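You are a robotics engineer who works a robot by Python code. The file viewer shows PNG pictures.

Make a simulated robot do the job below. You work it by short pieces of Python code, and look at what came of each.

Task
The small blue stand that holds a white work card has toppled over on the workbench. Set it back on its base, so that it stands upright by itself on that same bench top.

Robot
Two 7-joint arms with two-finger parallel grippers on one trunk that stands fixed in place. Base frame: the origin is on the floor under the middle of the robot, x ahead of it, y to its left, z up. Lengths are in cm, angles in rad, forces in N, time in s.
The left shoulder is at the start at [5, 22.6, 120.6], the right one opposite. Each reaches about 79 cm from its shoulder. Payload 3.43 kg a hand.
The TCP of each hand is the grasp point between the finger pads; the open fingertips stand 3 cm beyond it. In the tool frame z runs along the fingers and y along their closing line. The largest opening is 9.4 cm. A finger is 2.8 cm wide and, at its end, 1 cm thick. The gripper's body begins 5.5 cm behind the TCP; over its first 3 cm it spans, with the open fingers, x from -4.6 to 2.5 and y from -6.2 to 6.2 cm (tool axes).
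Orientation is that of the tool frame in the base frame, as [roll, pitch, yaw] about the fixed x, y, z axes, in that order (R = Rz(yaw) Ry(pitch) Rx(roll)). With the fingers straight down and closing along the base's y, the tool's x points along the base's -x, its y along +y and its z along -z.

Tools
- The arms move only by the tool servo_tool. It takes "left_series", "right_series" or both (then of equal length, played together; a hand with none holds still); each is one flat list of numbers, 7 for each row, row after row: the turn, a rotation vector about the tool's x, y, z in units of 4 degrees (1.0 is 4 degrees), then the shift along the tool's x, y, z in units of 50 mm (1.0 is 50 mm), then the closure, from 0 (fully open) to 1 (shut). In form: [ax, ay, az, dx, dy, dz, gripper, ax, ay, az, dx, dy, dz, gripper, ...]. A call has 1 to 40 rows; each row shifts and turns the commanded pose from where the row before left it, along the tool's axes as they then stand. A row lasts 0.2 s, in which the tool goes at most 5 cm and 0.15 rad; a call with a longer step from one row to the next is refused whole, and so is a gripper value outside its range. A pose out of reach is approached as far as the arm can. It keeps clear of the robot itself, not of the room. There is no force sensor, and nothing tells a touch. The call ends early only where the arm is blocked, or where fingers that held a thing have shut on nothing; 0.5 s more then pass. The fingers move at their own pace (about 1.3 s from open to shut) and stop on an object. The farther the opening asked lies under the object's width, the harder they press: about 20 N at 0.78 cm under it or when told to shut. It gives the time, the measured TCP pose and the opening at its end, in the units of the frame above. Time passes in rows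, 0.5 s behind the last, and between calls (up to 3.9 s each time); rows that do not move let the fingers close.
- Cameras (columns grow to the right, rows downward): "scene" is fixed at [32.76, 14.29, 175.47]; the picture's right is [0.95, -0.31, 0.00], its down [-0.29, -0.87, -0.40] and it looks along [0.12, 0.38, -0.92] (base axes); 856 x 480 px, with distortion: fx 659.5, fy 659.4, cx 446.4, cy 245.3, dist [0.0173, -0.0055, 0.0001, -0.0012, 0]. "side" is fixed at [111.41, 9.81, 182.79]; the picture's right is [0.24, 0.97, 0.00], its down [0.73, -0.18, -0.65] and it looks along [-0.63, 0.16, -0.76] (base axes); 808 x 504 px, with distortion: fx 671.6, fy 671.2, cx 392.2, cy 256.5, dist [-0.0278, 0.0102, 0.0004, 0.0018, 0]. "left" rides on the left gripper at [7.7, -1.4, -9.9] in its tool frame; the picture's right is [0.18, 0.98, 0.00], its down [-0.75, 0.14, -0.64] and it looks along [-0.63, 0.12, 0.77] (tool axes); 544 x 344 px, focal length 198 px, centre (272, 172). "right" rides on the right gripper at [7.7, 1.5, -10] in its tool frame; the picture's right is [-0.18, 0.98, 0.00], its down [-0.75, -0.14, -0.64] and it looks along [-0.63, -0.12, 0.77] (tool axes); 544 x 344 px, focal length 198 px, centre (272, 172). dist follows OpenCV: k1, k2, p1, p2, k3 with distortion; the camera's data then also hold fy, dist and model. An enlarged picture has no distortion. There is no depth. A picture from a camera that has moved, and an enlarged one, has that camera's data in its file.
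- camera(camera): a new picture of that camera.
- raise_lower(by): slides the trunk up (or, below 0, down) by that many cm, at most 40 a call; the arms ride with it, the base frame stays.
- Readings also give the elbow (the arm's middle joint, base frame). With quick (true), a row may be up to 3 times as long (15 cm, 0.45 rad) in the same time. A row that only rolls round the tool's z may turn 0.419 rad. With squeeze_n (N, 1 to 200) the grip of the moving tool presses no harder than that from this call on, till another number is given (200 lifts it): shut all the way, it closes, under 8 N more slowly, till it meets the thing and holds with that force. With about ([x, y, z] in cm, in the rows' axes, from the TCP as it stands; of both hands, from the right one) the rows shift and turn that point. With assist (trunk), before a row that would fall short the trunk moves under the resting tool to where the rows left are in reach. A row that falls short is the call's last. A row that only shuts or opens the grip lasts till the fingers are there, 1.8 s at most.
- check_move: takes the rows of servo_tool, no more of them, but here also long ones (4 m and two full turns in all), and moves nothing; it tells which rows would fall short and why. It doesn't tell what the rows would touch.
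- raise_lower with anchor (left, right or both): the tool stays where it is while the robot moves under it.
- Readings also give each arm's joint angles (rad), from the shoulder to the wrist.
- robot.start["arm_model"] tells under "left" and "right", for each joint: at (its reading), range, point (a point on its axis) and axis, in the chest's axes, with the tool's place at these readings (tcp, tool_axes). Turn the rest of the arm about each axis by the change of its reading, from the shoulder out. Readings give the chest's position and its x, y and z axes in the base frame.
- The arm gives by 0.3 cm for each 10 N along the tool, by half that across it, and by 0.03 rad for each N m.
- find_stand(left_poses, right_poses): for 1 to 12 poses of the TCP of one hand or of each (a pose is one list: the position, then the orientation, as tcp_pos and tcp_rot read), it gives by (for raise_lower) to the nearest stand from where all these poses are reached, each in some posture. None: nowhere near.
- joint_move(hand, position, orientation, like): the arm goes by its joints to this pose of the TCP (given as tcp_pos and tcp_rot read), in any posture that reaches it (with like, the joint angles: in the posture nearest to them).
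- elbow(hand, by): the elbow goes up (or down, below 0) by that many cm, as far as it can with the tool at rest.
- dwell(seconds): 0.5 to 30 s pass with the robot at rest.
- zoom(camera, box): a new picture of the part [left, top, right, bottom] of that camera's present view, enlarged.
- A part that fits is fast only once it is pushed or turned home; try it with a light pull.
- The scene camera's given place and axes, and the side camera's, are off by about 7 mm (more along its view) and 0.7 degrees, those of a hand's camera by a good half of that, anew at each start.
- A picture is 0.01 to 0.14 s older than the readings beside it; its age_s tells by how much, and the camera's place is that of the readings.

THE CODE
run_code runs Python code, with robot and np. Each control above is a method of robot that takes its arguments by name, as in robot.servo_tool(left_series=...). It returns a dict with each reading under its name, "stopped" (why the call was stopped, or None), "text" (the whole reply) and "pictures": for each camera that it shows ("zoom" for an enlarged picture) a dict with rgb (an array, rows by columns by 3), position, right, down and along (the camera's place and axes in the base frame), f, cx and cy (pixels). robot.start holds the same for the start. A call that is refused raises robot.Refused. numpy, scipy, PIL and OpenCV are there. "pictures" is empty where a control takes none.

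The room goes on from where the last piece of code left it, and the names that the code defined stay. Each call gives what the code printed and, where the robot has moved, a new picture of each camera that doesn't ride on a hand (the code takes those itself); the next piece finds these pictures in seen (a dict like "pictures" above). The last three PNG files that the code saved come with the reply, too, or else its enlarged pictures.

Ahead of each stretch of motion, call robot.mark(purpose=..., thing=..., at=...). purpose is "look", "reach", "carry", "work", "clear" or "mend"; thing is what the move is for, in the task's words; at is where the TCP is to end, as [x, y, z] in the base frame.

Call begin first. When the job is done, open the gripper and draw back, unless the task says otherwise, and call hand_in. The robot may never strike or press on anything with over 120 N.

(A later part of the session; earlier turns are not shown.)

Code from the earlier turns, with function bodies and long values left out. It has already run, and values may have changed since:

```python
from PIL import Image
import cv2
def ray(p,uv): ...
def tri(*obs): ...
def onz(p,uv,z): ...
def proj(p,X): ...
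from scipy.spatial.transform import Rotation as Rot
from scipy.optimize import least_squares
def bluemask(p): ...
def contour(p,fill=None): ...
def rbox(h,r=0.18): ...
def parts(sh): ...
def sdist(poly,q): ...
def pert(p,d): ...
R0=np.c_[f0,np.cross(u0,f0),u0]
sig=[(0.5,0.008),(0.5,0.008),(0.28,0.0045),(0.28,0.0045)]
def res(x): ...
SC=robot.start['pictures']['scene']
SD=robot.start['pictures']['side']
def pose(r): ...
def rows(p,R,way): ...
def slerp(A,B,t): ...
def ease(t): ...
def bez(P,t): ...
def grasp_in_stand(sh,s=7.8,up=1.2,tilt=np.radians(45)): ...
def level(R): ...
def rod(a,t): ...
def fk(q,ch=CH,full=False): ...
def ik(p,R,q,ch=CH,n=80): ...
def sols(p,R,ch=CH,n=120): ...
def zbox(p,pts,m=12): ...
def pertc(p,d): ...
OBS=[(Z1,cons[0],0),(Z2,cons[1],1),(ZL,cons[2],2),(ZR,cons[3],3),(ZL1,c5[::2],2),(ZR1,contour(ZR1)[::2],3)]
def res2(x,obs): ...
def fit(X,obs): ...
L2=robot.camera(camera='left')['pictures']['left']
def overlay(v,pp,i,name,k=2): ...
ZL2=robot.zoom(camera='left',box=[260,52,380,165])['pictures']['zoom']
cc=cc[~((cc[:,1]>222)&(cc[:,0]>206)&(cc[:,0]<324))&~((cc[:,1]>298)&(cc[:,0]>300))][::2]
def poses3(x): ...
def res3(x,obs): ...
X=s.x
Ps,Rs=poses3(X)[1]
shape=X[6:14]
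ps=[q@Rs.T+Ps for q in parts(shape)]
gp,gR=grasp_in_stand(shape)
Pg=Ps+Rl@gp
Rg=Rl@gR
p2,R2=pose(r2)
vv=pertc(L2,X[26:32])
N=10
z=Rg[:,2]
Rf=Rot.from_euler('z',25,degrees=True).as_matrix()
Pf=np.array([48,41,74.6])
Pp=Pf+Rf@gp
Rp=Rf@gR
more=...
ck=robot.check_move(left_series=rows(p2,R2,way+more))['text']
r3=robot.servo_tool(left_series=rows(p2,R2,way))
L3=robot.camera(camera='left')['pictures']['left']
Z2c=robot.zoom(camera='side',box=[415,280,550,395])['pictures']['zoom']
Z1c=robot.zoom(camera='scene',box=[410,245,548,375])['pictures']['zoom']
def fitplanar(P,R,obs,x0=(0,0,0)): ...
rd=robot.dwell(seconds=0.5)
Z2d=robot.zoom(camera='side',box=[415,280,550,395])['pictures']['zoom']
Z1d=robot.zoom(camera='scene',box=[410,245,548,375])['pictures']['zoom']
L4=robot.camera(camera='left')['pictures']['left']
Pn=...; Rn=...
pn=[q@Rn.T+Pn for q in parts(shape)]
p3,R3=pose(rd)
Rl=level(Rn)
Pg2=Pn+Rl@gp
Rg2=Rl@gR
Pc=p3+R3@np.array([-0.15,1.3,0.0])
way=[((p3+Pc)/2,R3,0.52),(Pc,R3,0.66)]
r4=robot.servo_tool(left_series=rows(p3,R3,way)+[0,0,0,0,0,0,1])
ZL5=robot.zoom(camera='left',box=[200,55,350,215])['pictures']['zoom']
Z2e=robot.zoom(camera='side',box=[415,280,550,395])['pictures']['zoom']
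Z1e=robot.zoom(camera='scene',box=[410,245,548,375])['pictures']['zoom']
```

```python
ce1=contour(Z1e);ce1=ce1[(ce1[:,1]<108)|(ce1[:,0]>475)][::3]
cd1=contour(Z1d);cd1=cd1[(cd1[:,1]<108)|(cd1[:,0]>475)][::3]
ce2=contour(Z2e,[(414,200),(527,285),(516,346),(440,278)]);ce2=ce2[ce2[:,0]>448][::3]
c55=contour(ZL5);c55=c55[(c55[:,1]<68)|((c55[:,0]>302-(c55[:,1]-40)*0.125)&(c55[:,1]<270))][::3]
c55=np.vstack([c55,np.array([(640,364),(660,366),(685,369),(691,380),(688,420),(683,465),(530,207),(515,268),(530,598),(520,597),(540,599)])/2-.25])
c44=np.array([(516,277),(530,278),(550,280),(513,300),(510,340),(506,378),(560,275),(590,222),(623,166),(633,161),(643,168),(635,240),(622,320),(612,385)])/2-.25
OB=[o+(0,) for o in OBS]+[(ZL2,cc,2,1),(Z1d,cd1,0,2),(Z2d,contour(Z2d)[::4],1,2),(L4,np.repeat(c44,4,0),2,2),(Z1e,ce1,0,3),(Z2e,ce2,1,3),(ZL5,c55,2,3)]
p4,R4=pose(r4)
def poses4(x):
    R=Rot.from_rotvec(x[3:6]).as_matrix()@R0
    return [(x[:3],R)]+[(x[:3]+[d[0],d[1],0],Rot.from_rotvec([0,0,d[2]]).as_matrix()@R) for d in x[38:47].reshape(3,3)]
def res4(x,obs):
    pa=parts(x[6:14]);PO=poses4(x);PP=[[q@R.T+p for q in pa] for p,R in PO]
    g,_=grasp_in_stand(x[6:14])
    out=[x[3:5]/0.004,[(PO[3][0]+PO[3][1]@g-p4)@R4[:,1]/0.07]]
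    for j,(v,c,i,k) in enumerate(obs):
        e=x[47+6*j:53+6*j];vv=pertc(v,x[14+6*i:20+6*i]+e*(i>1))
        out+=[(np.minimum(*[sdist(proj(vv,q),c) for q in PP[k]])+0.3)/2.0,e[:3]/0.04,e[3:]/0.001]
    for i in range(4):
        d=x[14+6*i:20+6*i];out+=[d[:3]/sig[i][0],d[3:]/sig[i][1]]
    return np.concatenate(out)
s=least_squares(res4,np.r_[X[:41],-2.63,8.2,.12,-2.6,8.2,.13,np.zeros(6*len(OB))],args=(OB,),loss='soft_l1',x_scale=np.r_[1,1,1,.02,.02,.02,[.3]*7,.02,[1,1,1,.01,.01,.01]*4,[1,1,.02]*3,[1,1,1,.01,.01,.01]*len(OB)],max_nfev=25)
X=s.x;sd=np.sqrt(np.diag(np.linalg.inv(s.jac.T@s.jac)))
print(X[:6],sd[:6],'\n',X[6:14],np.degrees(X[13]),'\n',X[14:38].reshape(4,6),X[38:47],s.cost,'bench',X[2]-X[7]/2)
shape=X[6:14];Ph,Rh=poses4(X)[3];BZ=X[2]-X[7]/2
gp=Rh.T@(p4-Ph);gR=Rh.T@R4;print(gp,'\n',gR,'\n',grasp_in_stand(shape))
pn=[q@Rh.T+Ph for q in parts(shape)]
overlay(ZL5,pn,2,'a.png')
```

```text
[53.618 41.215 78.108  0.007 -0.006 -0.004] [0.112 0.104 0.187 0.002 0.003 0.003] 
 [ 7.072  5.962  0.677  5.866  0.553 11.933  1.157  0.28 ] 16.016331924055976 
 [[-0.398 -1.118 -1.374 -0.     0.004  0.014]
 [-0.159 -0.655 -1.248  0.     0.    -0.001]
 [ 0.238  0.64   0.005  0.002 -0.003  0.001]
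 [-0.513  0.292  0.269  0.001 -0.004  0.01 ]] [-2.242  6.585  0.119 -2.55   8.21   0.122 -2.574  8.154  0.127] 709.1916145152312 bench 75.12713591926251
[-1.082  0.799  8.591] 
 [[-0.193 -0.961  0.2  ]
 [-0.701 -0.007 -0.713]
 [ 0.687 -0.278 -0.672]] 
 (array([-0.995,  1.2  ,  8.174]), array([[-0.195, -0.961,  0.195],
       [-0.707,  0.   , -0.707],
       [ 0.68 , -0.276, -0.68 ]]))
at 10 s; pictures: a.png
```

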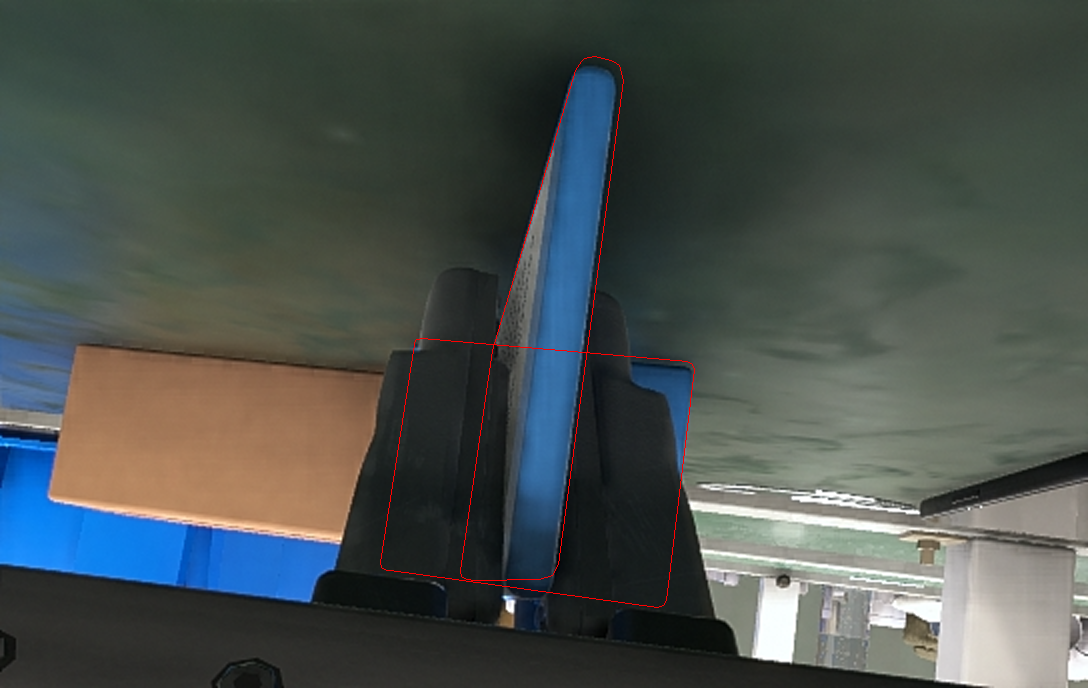

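```python
s=least_squares(res4,X,args=(OB,),loss='cauchy',x_scale=np.r_[1,1,1,.02,.02,.02,[.3]*7,.02,[1,1,1,.01,.01,.01]*4,[1,1,.02]*3,[1,1,1,.01,.01,.01]*len(OB)],max_nfev=1)
rr=res4(X,OB);k=3;OB2=[]
for v,c,i,kk in OB:
    e=rr[k:k+len(c)]*2;k+=len(c)+6;print(i,kk,len(c),np.round(np.percentile(np.abs(e),[50,90,100]),1))
    OB2.append((v,c[np.abs(e)<6],i,kk))
c56=np.array([(640,364),(660,366),(685,369),(691,380),(688,420),(683,465),(530,217),(515,268),(545,165),(560,115),(572,76),(592,66),(614,80),(607,150),(597,250),(585,345),(572,450),(558,560),(530,598),(520,597),(540,599)])/2-.25
OB2[-1]=(ZL5,np.repeat(c56,2,0),2,3)
s=least_squares(res4,X,args=(OB2,),loss='soft_l1',x_scale=np.r_[1,1,1,.02,.02,.02,[.3]*7,.02,[1,1,1,.01,.01,.01]*4,[1,1,.02]*3,[1,1,1,.01,.01,.01]*len(OB)],max_nfev=25)
X=s.x
print(X[:6],'\n',X[6:14],np.degrees(X[13]),'\n',X[14:38].reshape(4,6),X[38:47],s.cost,'bench',X[2]-X[7]/2)
shape=X[6:14];Ph,Rh=poses4(X)[3];BZ=X[2]-X[7]/2
gp=Rh.T@(p4-Ph);gR=Rh.T@R4;print(gp,'\n',gR)
sc=np.array([(277,160),(291,185),(292,230),(287,290),(278,330),(283,370),(310,397)],float)
scd=np.vstack([np.linspace(a,b,30) for a,b in zip(sc,sc[1:])])
cable=[]
for uv in [(565,163),(545,172),(520,192),(497,215),(470,226),(455,237),(448,252)]:
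    b=min((tri((SC,a),(SD,uv)) for a in scd),key=lambda t:t[1][0]);print('cable',b);cable.append(b[0])
Rf=Rot.from_euler('z',20,degrees=True).as_matrix();Pf=np.array([50,39.5,BZ]);Pp=Pf+Rf@gp;Rp=Rf@gR
N=21;hov=Pp+[0,0,1.8]
ts=np.arange(1,N+1)/N
w=np.r_[0,0.2,.5,.85,[1]*13,.9,.7,.4,.15];ang=np.cumsum(w)/w.sum()
wp=np.r_[.5,[1]*17,.9,.7,.4];tp=np.cumsum(wp)/wp.sum()
way=[(bez([p4,p4+[-.5,-.5,7.5],(p4+hov)/2+[0,0,7],hov+[0,0,4],hov],t),slerp(R4,Rp,a),1) for t,a in zip(tp,ang)]
print('step',Rot.from_matrix(R4.T@Rp).magnitude()/w.sum())
loc=(np.vstack(parts(shape))-gp)@gR;q=np.array(r4['left_joint angles']);ch=np.array(r4['chest position'])
for p,R,g in way:
    W=loc@R.T+p;q,ok=ik(p,R,q,ch);J=fk(q,ch,True)[2]
    fa=np.linspace(J[3],J[5],20);dc=min(np.linalg.norm(fa-c,axis=1).min() for c in cable)
    print(p,'low %.1f box %.1f cable %.1f cam z %.1f'%(W[:,2].min()-BZ,(104.5-(W[:,0]+W[:,1]).max())/1.414,dc,(p+R@[7.7,-1.4,-9.9])[2]),np.round(J[3]),np.round(J[5]))
print(robot.check_move(left_series=rows(p4,R4,way+[(Pp,Rp,1),(Pp-10*Rp[:,2],Rp,1),(Pp-13*Rp[:,2]+[0,0,6],Rp,1)]))['text'])
```

```text
0 0 231 [0.3 0.7 1.2]
1 0 227 [0.3 0.7 1.6]
2 0 334 [0.3 0.7 1.2]
3 0 372 [0.3 0.7 1.2]
2 0 308 [0.3 0.6 1.4]
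3 0 376 [0.3 0.6 1.6]
2 1 318 [0.3 0.5 0.8]
0 2 117 [0.3 0.6 1.3]
1 2 207 [0.3 0.7 1.8]
2 2 56 [ 0.6  6.  10.3]
0 3 116 [0.3 0.8 1.3]
1 3 216 [ 0.6  6.3 12.2]
2 3 105 [ 0.5 43.8 56.5]
[53.507 41.188 77.948  0.005 -0.006 -0.005] 
 [ 7.067  5.991  0.665  5.857  0.555 11.922  1.16   0.279] 15.9890737395766 
 [[-0.55  -1.164 -1.099 -0.002  0.004  0.014]
 [-0.054 -0.358 -0.94   0.002 -0.001 -0.002]
 [ 0.297  0.418  0.069  0.001 -0.005 -0.   ]
 [-0.491  0.197  0.31   0.001 -0.005  0.008]] [-2.119  6.588  0.118 -2.555  8.198  0.123 -2.567  8.129  0.13 ] 167.9157707144853 bench 74.9521294824086
[-1.059  0.952  8.479] 
 [[-0.196 -0.96   0.2  ]
 [-0.701 -0.006 -0.713]
 [ 0.686 -0.28  -0.672]]
cable (array([25.444, 65.072, 98.071]), [0.05195382605851263, 0.05195382605850138])
cable (array([26.271, 60.812, 97.466]), [0.0023542314635425087, 0.0023542314635559194])
cable (array([24.212, 57.529, 91.098]), [0.027734650484522446, 0.02773465048452453])
cable (array([21.059, 54.962, 82.123]), [0.056060968168227025, 0.05606096816826382])
cable (array([17.597, 50.795, 76.356]), [0.04269419164136251, 0.04269419164137963])
cable (array([15.918, 48.242, 71.701]), [0.04014982627961648, 0.040149826279608225])
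cable (array([14.598, 47.422, 65.358]), [0.03728886303325366, 0.03728886303324834])
step 0.11145169087439656
[44.251 43.885 79.58 ] low 0.7 box 3.0 cable 16.6 cam z 81.1 [ 13.  52. 109.] [33. 37. 93.]
[44.243 43.753 80.971] low 2.0 box 3.1 cable 17.0 cam z 82.7 [ 12.  52. 109.] [33. 37. 95.]
[44.318 43.594 82.221] low 2.8 box 2.9 cable 17.4 cam z 84.4 [ 11.  52. 109.] [33. 37. 96.]
[44.465 43.409 83.336] low 3.3 box 2.7 cable 17.5 cam z 86.4 [ 11.  52. 110.] [34. 38. 98.]
[44.673 43.202 84.321] low 3.5 box 2.5 cable 17.5 cam z 88.3 [ 10.  52. 110.] [ 34.  39. 100.]
[44.932 42.974 85.182] low 3.7 box 2.3 cable 17.5 cam z 90.1 [ 10.  52. 110.] [ 35.  39. 101.]
[45.23  42.729 85.922] low 3.8 box 2.2 cable 17.5 cam z 91.8 [ 10.  52. 110.] [ 36.  40. 102.]
[45.559 42.471 86.544] low 3.8 box 2.1 cable 17.4 cam z 93.3 [ 10.  52. 111.] [ 37.  41. 103.]
[45.909 42.203 87.053] low 3.8 box 2.1 cable 17.2 cam z 94.7 [ 10.  52. 111.] [ 38.  42. 104.]
[46.269 41.93  87.449] low 3.8 box 2.2 cable 17.0 cam z 95.9 [ 11.  52. 111.] [ 38.  43. 105.]
[46.632 41.655 87.734] low 3.7 box 2.4 cable 16.7 cam z 97.0 [ 11.  52. 111.] [ 39.  44. 105.]
[46.988 41.384 87.909] low 3.6 box 2.6 cable 16.2 cam z 97.8 [ 11.  52. 111.] [ 39.  45. 105.]
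[47.329 41.122 87.975] low 3.5 box 2.9 cable 15.7 cam z 98.5 [ 11.  52. 110.] [ 40.  46. 105.]
[47.648 40.874 87.93 ] low 3.4 box 3.3 cable 15.1 cam z 99.0 [ 12.  52. 110.] [ 40.  47. 104.]
[47.937 40.646 87.774] low 3.3 box 3.8 cable 14.4 cam z 99.3 [ 12.  52. 110.] [ 41.  48. 104.]
[48.187 40.445 87.504] low 3.1 box 4.3 cable 13.6 cam z 99.4 [ 12.  52. 109.] [ 41.  49. 103.]
[48.394 40.275 87.118] low 2.9 box 4.8 cable 12.7 cam z 99.3 [ 12.  52. 109.] [ 41.  50. 102.]
[48.549 40.145 86.614] low 2.7 box 5.4 cable 11.8 cam z 98.9 [ 12.  52. 108.] [ 41.  50. 100.]
[48.639 40.068 86.054] low 2.4 box 5.8 cable 11.1 cam z 98.4 [ 12.  52. 108.] [41. 51. 99.]
[48.674 40.037 85.548] low 2.1 box 6.1 cable 10.7 cam z 97.9 [ 12.  52. 108.] [41. 51. 98.]
[48.68  40.033 85.231] low 1.8 box 6.2 cable 10.5 cam z 97.6 [ 13.  52. 107.] [40. 51. 98.]
every row is in reach
at 10 s; pictures: scene, side
```

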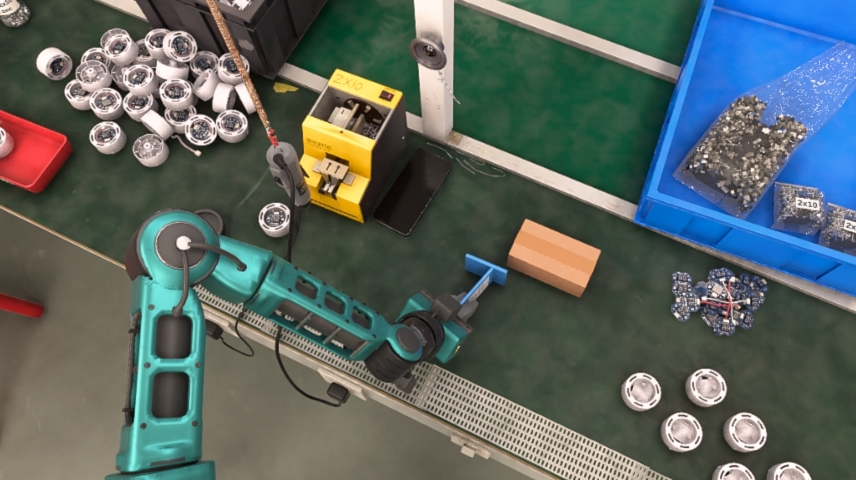

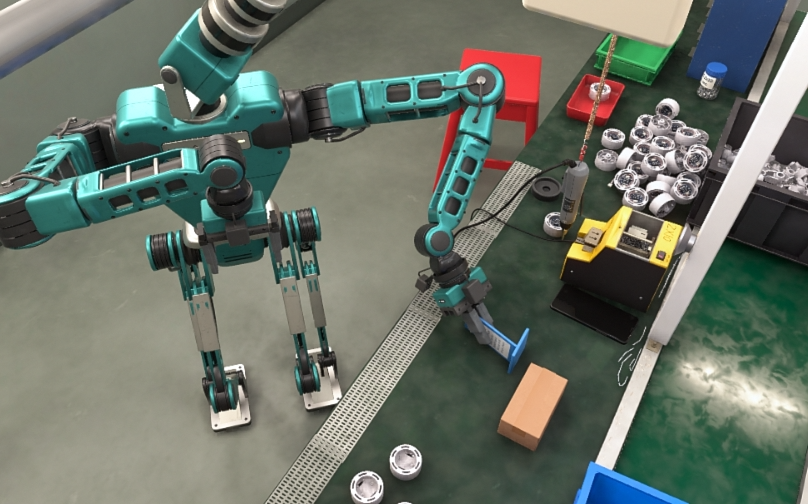

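```python
Pf=np.array([49.3,39.3,BZ]);Pp=Pf+Rf@gp;hov=Pp+[0,0,1.8]
way=[(bez([p4,p4+[-.8,-.8,7.5],(p4+hov)/2+[-1,-1,7],hov+[0,0,4],hov],t),slerp(R4,Rp,a),1) for t,a in zip(tp,ang)]
robot.mark(purpose='carry',thing='blue card stand',at=[float(a) for a in Pp])
r5=robot.servo_tool(left_series=rows(p4,R4,way));print(r5['text'],r5['stopped'])
p5,R5=pose(r5);Rh5=R5@gR.T;Ph5=p5-Rh5@gp;print(Ph5,'\n',Rh5)
pn=[q@Rh5.T+Ph5 for q in parts(shape)]
ZL6=robot.zoom(camera='left',box=[200,55,350,215])['pictures']['zoom']
Z2f=robot.zoom(camera='side',box=zbox(SD,np.vstack(pn),22))['pictures']['zoom']
Z1f=robot.zoom(camera='scene',box=zbox(SC,np.vstack(pn),25))['pictures']['zoom']
RC3=robot.camera(camera='right')['pictures']['right']
ZR3=robot.zoom(camera='right',box=zbox(RC3,np.vstack(pn)))['pictures']['zoom']
def four(vs,pn):
    ims=[]
    for i,v in enumerate(vs):
        overlay(v,pn,i,'t.jpg',2);ims.append(cv2.resize(np.array(Image.open('t.jpg')),(850,520),interpolation=cv2.INTER_AREA))
    Image.fromarray(np.vstack([np.hstack(ims[:2]),np.hstack(ims[2:])])).save('four.png')
four([Z1f,Z2f,ZL6,ZR3],pn)
```

```text
time_s: 14.1
left_tcp_pos: [47.93, 39.9, 85.26]
left_tcp_rot: [-2.75, -0.757, -1.496]
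left_width: 0.87
left_joint angles: [-0.86, 1.792, 0.532, 1.546, -0.545, 0.829, -1.721]
left_elbow: [11.88, 51.91, 107.05]
right_tcp_pos: [34.45, 3.86, 100.64]
right_tcp_rot: [3.141, 0.001, -3.141]
right_width: 9.39
right_joint angles: [1.944, 0.154, -1.436, 1.691, -1.178, 1.705, -1.553]
right_elbow: [33.26, -25.37, 115.18]
left joints allow a turn about the tool's z of: [1.396, -5.585]
trunk travel left (down, up): [-6.4, 20.3]
chest position: [0.03, -0.12, 103.61]
chest axes: [[1.0, 0.0, -0.0001], [0.0, 1.0, -0.0001], [0.0001, 0.0001, 1.0]] None
[49.23  39.347 76.78 ] 
 [[ 0.941 -0.338  0.002]
 [ 0.338  0.941  0.002]
 [-0.003 -0.001  1.   ]]
at 14 s; pictures: scene, side, four.png
```

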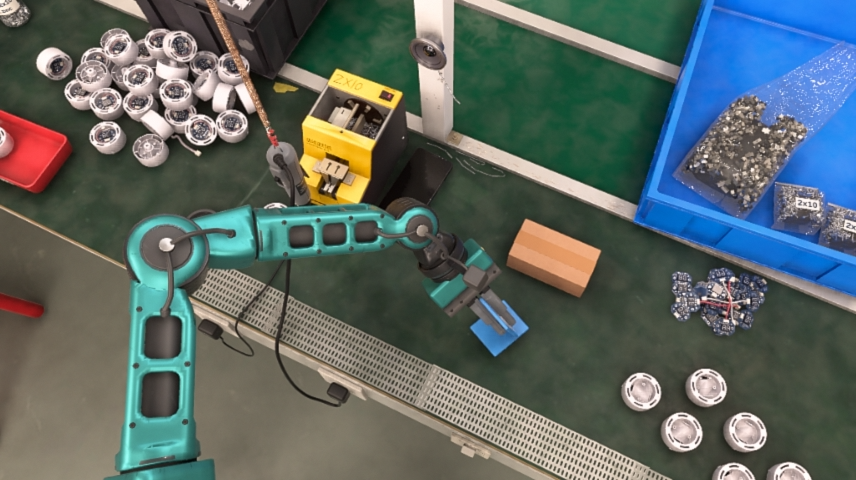

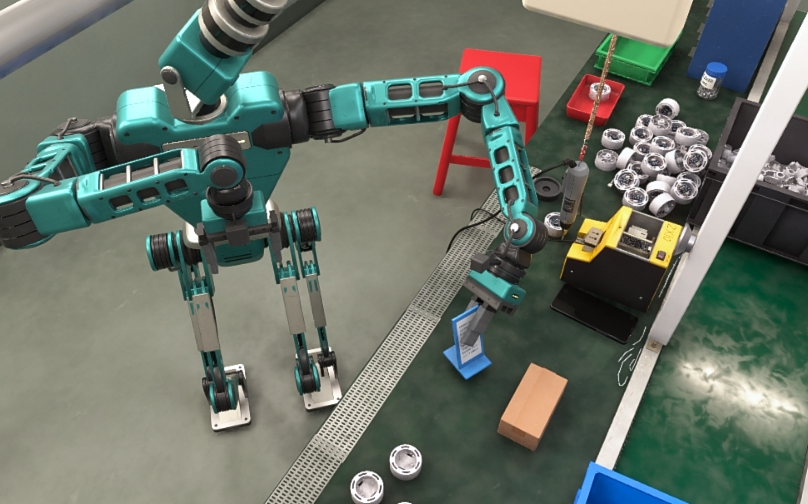

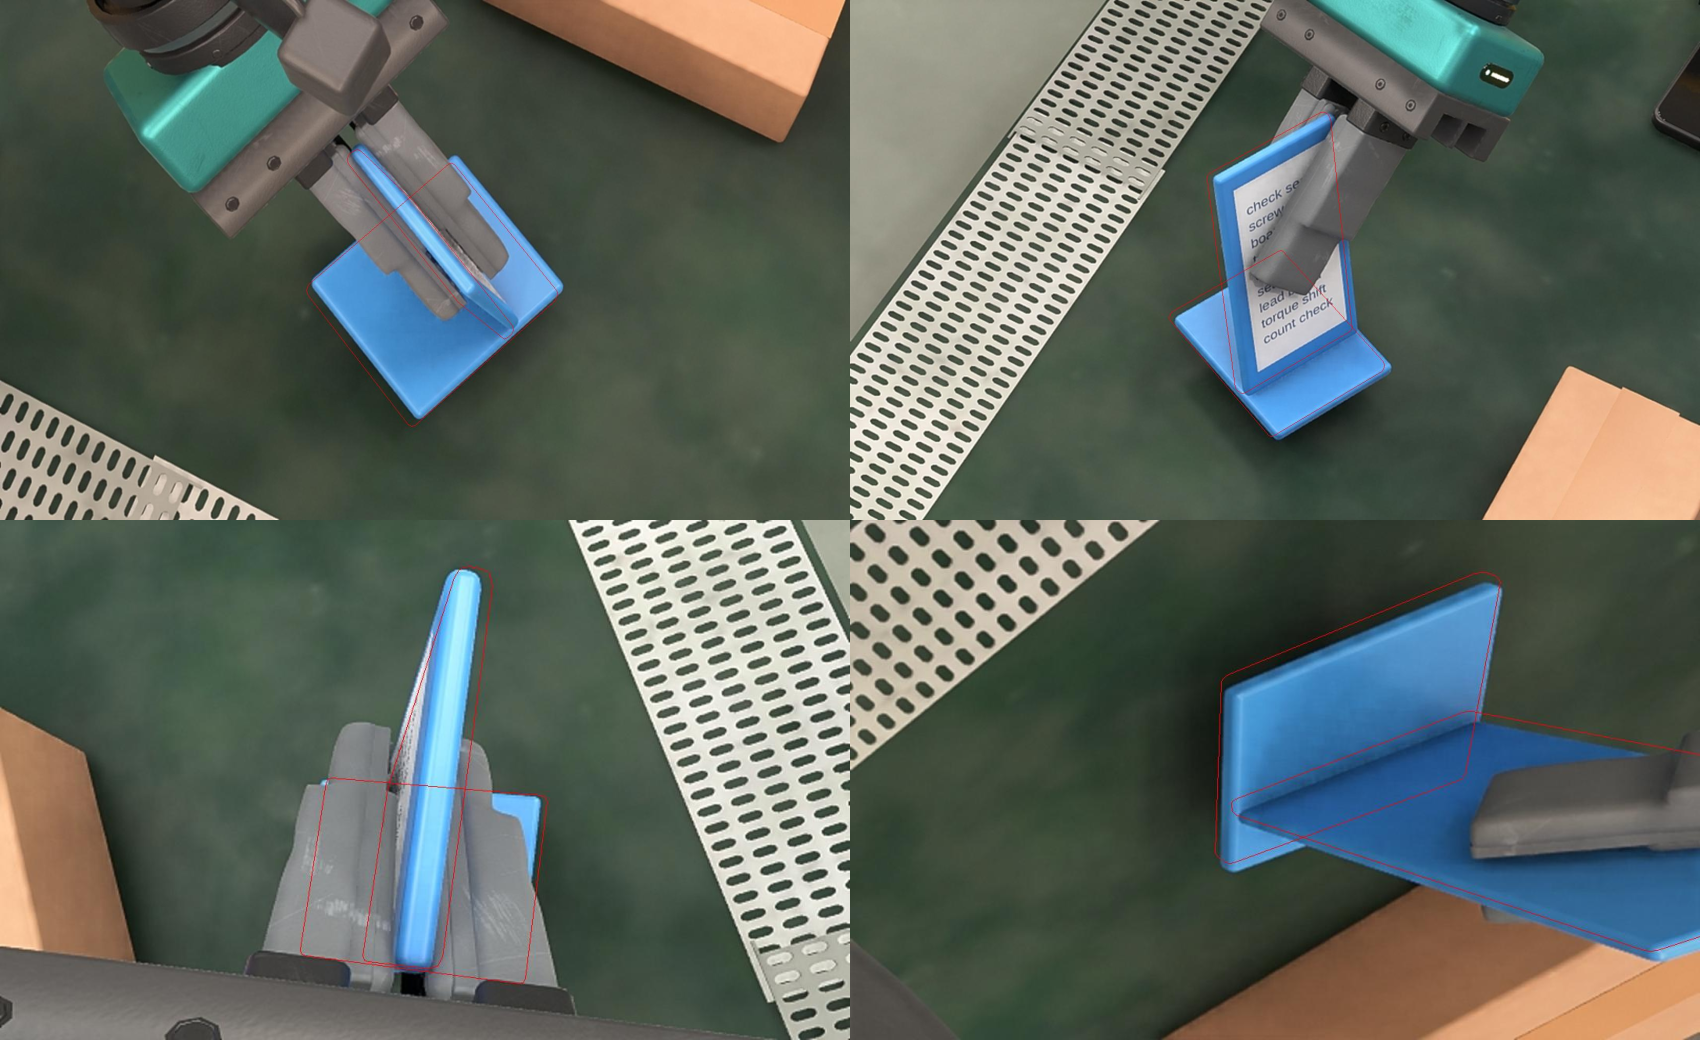

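```python
def fit6(P,R,vs,thr=13):
    pa=parts(shape)
    def f(x,obs):
        RR=Rot.from_rotvec(x[3:]).as_matrix()@R;pp=[q@RR.T+P+x[:3] for q in pa]
        return [(np.minimum(*[sdist(proj(pertc(v,X[14+6*i:20+6*i]),q),c) for q in pp])+.3) for v,c,i in obs]
    ob0=[(v,contour(v)[::2],i) for v,i in vs];x=np.zeros(6)
    for th in (thr,5,2.5):
        obs=[(v,c[np.abs(e)<th],i) for (v,c,i),e in zip(ob0,f(x,ob0))]
        s=least_squares(lambda x:np.concatenate(f(x,obs)),x,loss='soft_l1',x_scale=[1,1,1,.1,.1,.1]);x=s.x
    print([len(o[1]) for o in obs],'rms',np.sqrt(np.mean(s.fun**2)))
    return P+x[:3],Rot.from_rotvec(x[3:]).as_matrix()@R
Pm,Rm=fit6(Ph5,Rh5,[(Z1f,0),(Z2f,1),(ZR3,3)])
gap=Pm[2]-BZ;tilt=np.degrees(np.arccos(Rm[2,2]));print(Pm,Rm[:,2],'gap',gap,'tilt',tilt)
assert 1.3<gap<2.3 and tilt<1.5
Pd=p5-[0,0,gap+0.08]
robot.mark(purpose='carry',thing='blue card stand',at=[float(a) for a in Pd])
r6=robot.servo_tool(left_series=rows(p5,R5,[(p5+(Pd-p5)*t,R5,1) for t in (.35,.68,.9,1)]));print(r6['text'])
p6,R6=pose(r6);Rh6=R6@gR.T;Ph6=p6-Rh6@gp;pn=[q@Rh6.T+Ph6 for q in parts(shape)]
ZL7=robot.zoom(camera='left',box=[200,55,350,215])['pictures']['zoom']
Z2g=robot.zoom(camera='side',box=zbox(SD,np.vstack(pn),22))['pictures']['zoom']
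Z1g=robot.zoom(camera='scene',box=zbox(SC,np.vstack(pn),25))['pictures']['zoom']
ZR4=robot.zoom(camera='right',box=zbox(RC3,np.vstack(pn)))['pictures']['zoom']
Pm6,Rm6=fit6(Ph6,Rh6,[(Z1g,0),(Z2g,1),(ZR4,3)]);print('aim',Pd,'base',Pm6,Rm6[:,2],'gap',Pm6[2]-BZ)
four([Z1g,Z2g,ZL7,ZR4],[])
```

```text
[273, 318, 399] rms 0.7128785325001216
[49.517 39.478 76.891] [-0.006  0.004  1.   ] gap 1.9388031579371727 tilt 0.4063233277209885
time_s: 15.2
left_tcp_pos: [48.04, 39.88, 83.16]
left_tcp_rot: [-2.749, -0.754, -1.501]
left_width: 0.87
left_joint angles: [-0.906, 1.822, 0.496, 1.532, -0.461, 0.782, -1.812]
left_elbow: [12.78, 51.43, 107.35]
right_tcp_pos: [34.44, 3.85, 100.65]
right_tcp_rot: [3.141, 0.001, -3.141]
right_width: 9.39
right_joint angles: [1.944, 0.154, -1.436, 1.691, -1.178, 1.705, -1.553]
right_elbow: [33.26, -25.37, 115.18]
left joints allow a turn about the tool's z of: [1.222, -5.76]
trunk travel left (down, up): [-6.4, 20.3]
chest position: [0.01, -0.13, 103.61]
chest axes: [[1.0, 0.0, 0.0001], [0.0, 1.0, 0.0], [-0.0001, 0.0, 1.0]]
[268, 317, 421] rms 0.6464704087568569
aim [47.93  39.9   83.241] base [49.598 39.535 74.936] [-0.007  0.002  1.   ] gap -0.01613254527588026
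at 15 s; pictures: scene, side, four.png
```

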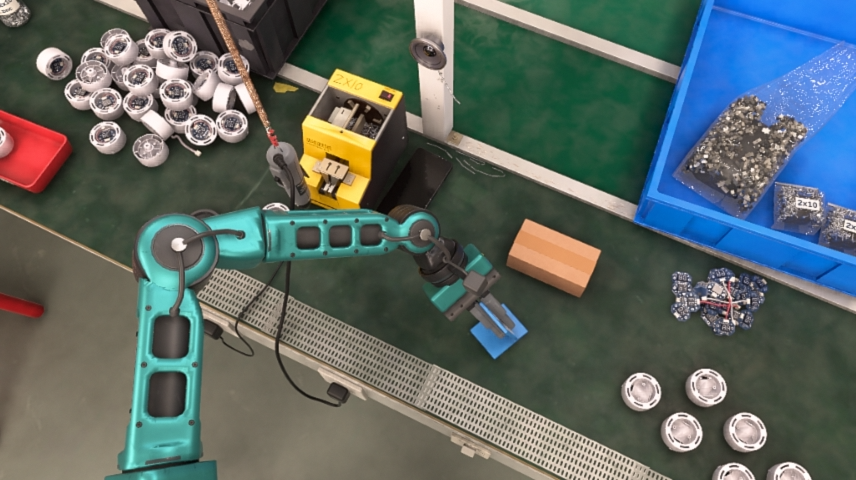

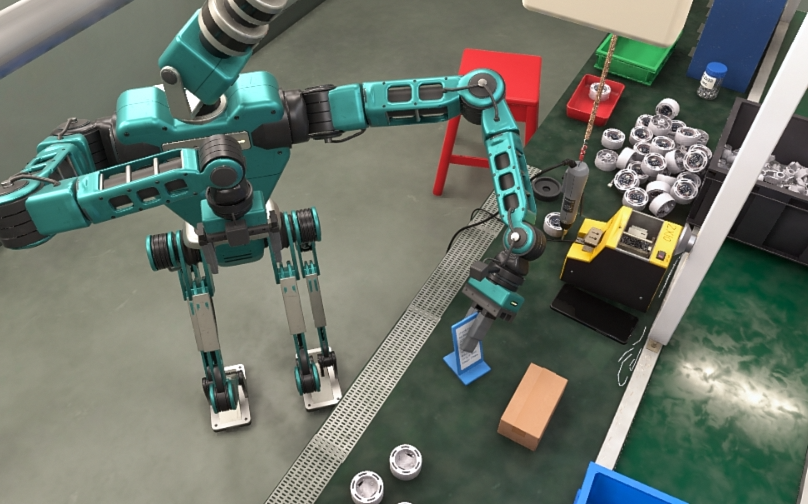

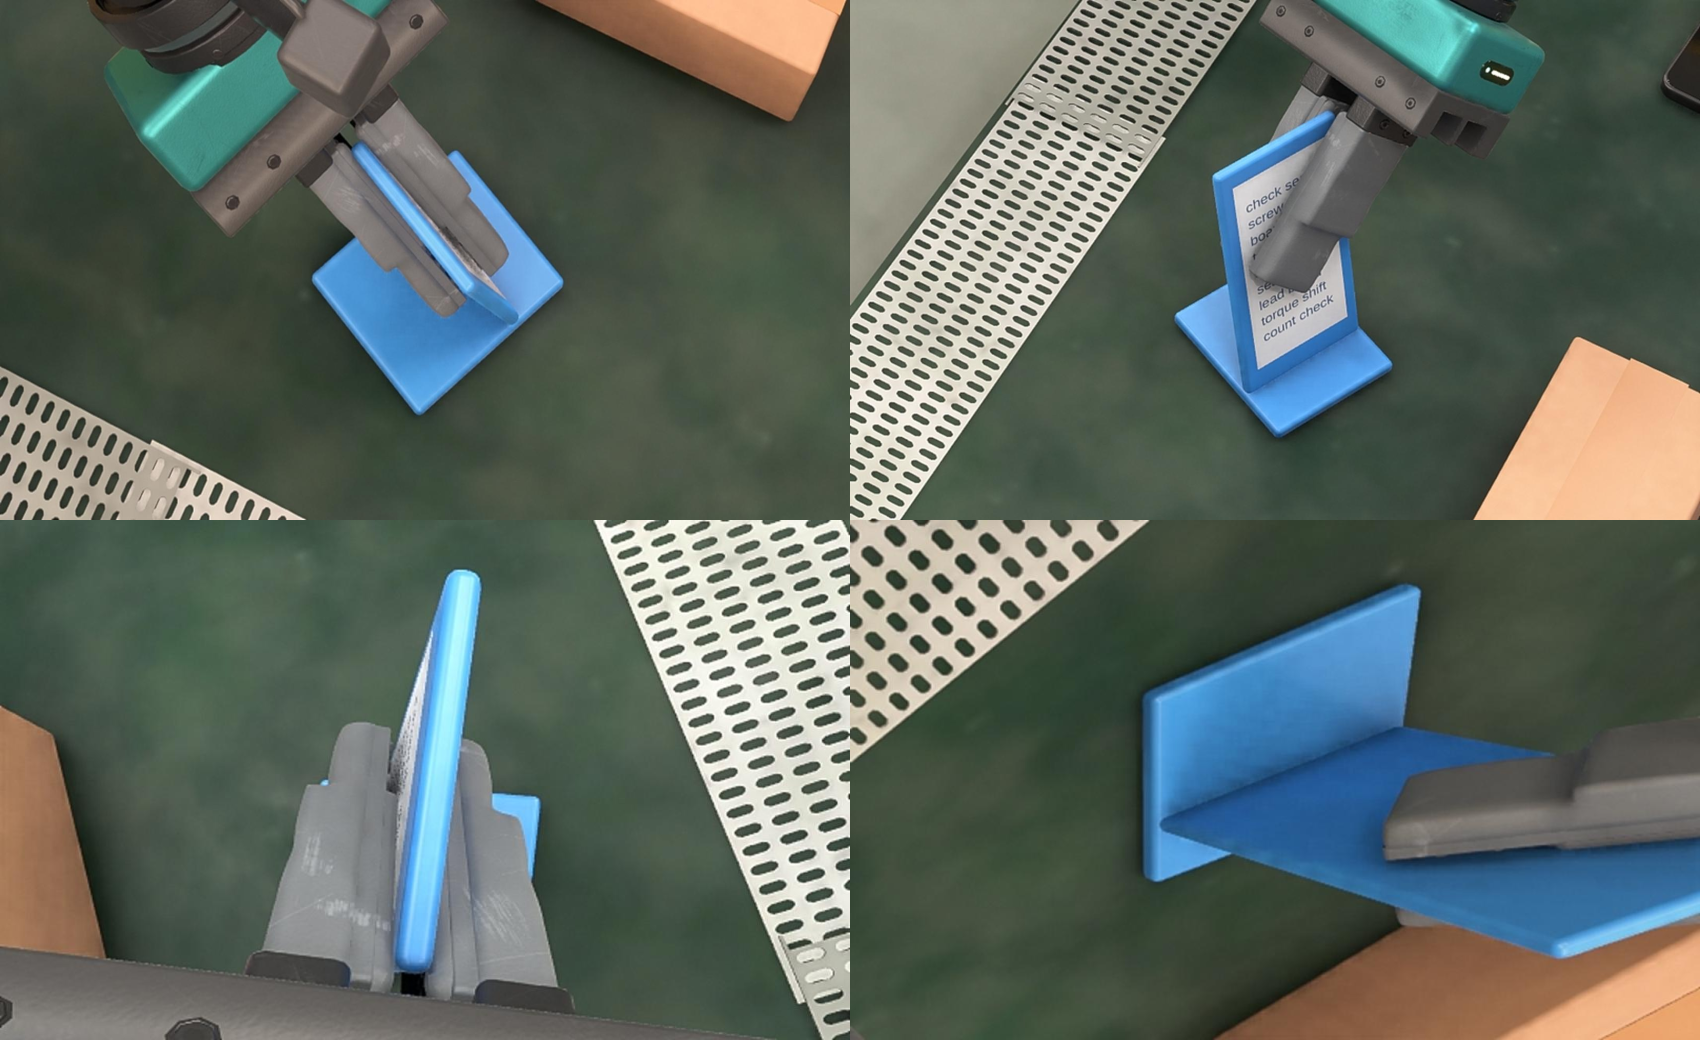

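```python
z=R6[:,2];a=(R6[:,0]-z)/np.sqrt(2);Pe=p6-6*z+11*a;N=8
way=[(p6,R6,0.5)]+[(bez([p6,p6-6*z+2*a,Pe],ease(t)),R6,max(0,0.5-0.7*t)) for t in np.arange(1,N+1)/N]
ser=rows(p6,R6,way);ser[:6]=[0]*6
ck=robot.check_move(left_series=ser)['text'];print(ck,Pe,Pe-19*z);assert 'every row' in ck
robot.mark(purpose='clear',thing='blue card stand',at=[float(v) for v in Pe])
r7=robot.servo_tool(left_series=ser);print(r7['text'])
L8=robot.camera(camera='left')['pictures']['left']
Z2h=robot.zoom(camera='side',box=zbox(SD,np.vstack(pn),22))['pictures']['zoom']
Z1h=robot.zoom(camera='scene',box=zbox(SC,np.vstack(pn),25))['pictures']['zoom']
ZR5=robot.zoom(camera='right',box=zbox(RC3,np.vstack(pn)))['pictures']['zoom']
Pm7,Rm7=fit6(Pm6,Rm6,[(Z1h,0),(Z2h,1),(ZR5,3)]);print('base',Pm7,Rm7[:,2],'moved',Pm7-Pm6)
four([Z1h,Z2h,L8,ZR5],[])
```

```text
every row is in reach [42.569 42.549 97.764] [ 34.48   54.03  110.561]
time_s: 18.1
left_tcp_pos: [42.61, 42.54, 97.83]
left_tcp_rot: [-2.757, -0.754, -1.488]
left_width: 9.4
left_joint angles: [-0.318, 1.497, 0.611, 1.646, -0.974, 1.337, -1.278]
left_elbow: [6.31, 52.77, 102.03]
right_tcp_pos: [34.45, 3.85, 100.65]
right_tcp_rot: [3.141, 0.001, -3.141]
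right_width: 9.39
right_joint angles: [1.944, 0.154, -1.436, 1.691, -1.178, 1.705, -1.553]
right_elbow: [33.26, -25.37, 115.18]
left joints allow a turn about the tool's z of: [1.745, -4.189]
trunk travel left (down, up): [-6.4, 20.3]
chest position: [0.02, -0.13, 103.61]
chest axes: [[1.0, 0.0, 0.0], [0.0, 1.0, 0.0], [0.0, 0.0, 1.0]]
[307, 373, 468] rms 0.704014789612342
base [49.598 39.524 74.906] [-0.003  0.002  1.   ] moved [ 0.001 -0.011 -0.03 ]
at 18 s; pictures: scene, side, four.png
```

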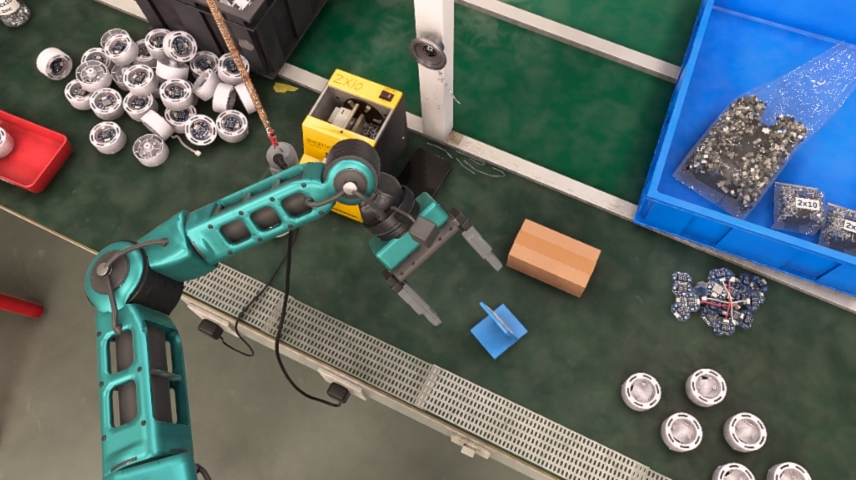

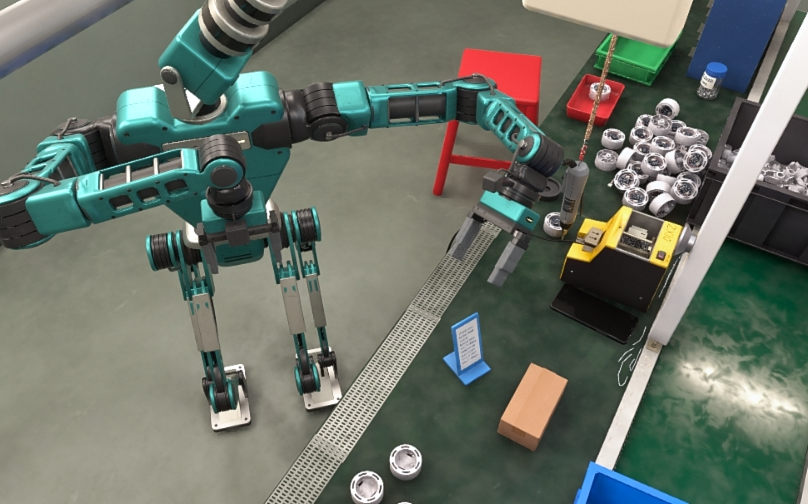

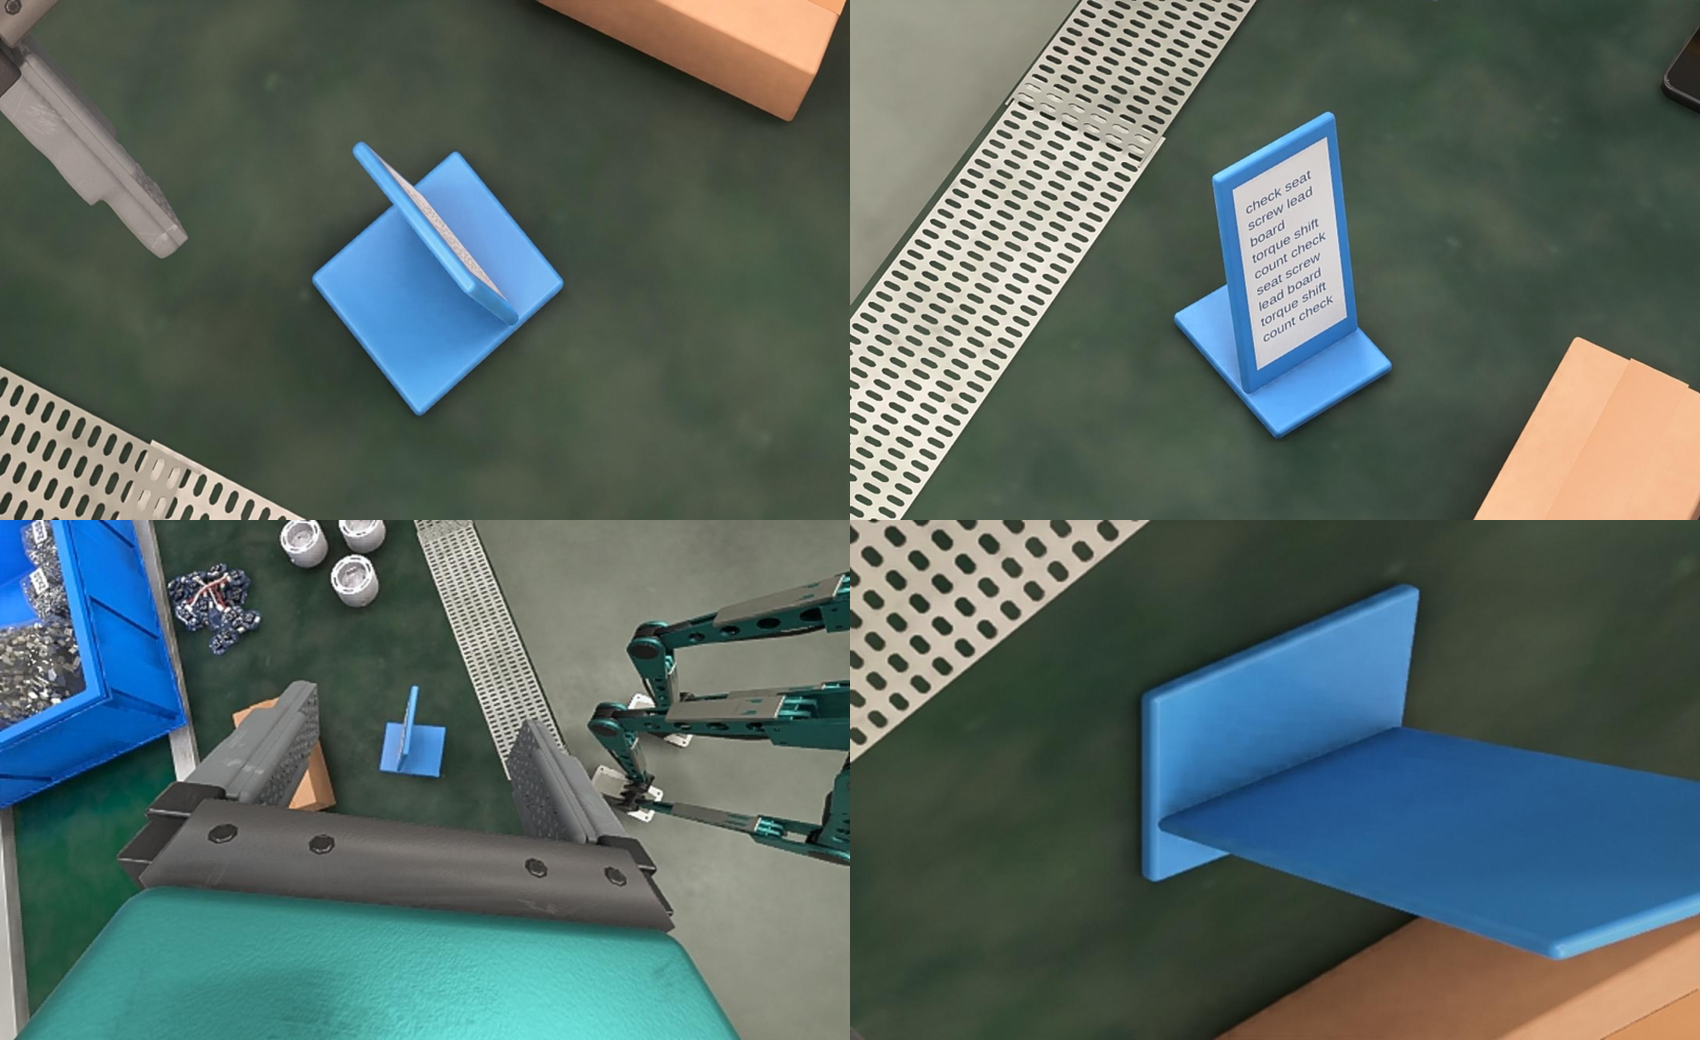

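Request:
hand_in()

```text
Handed in.
```

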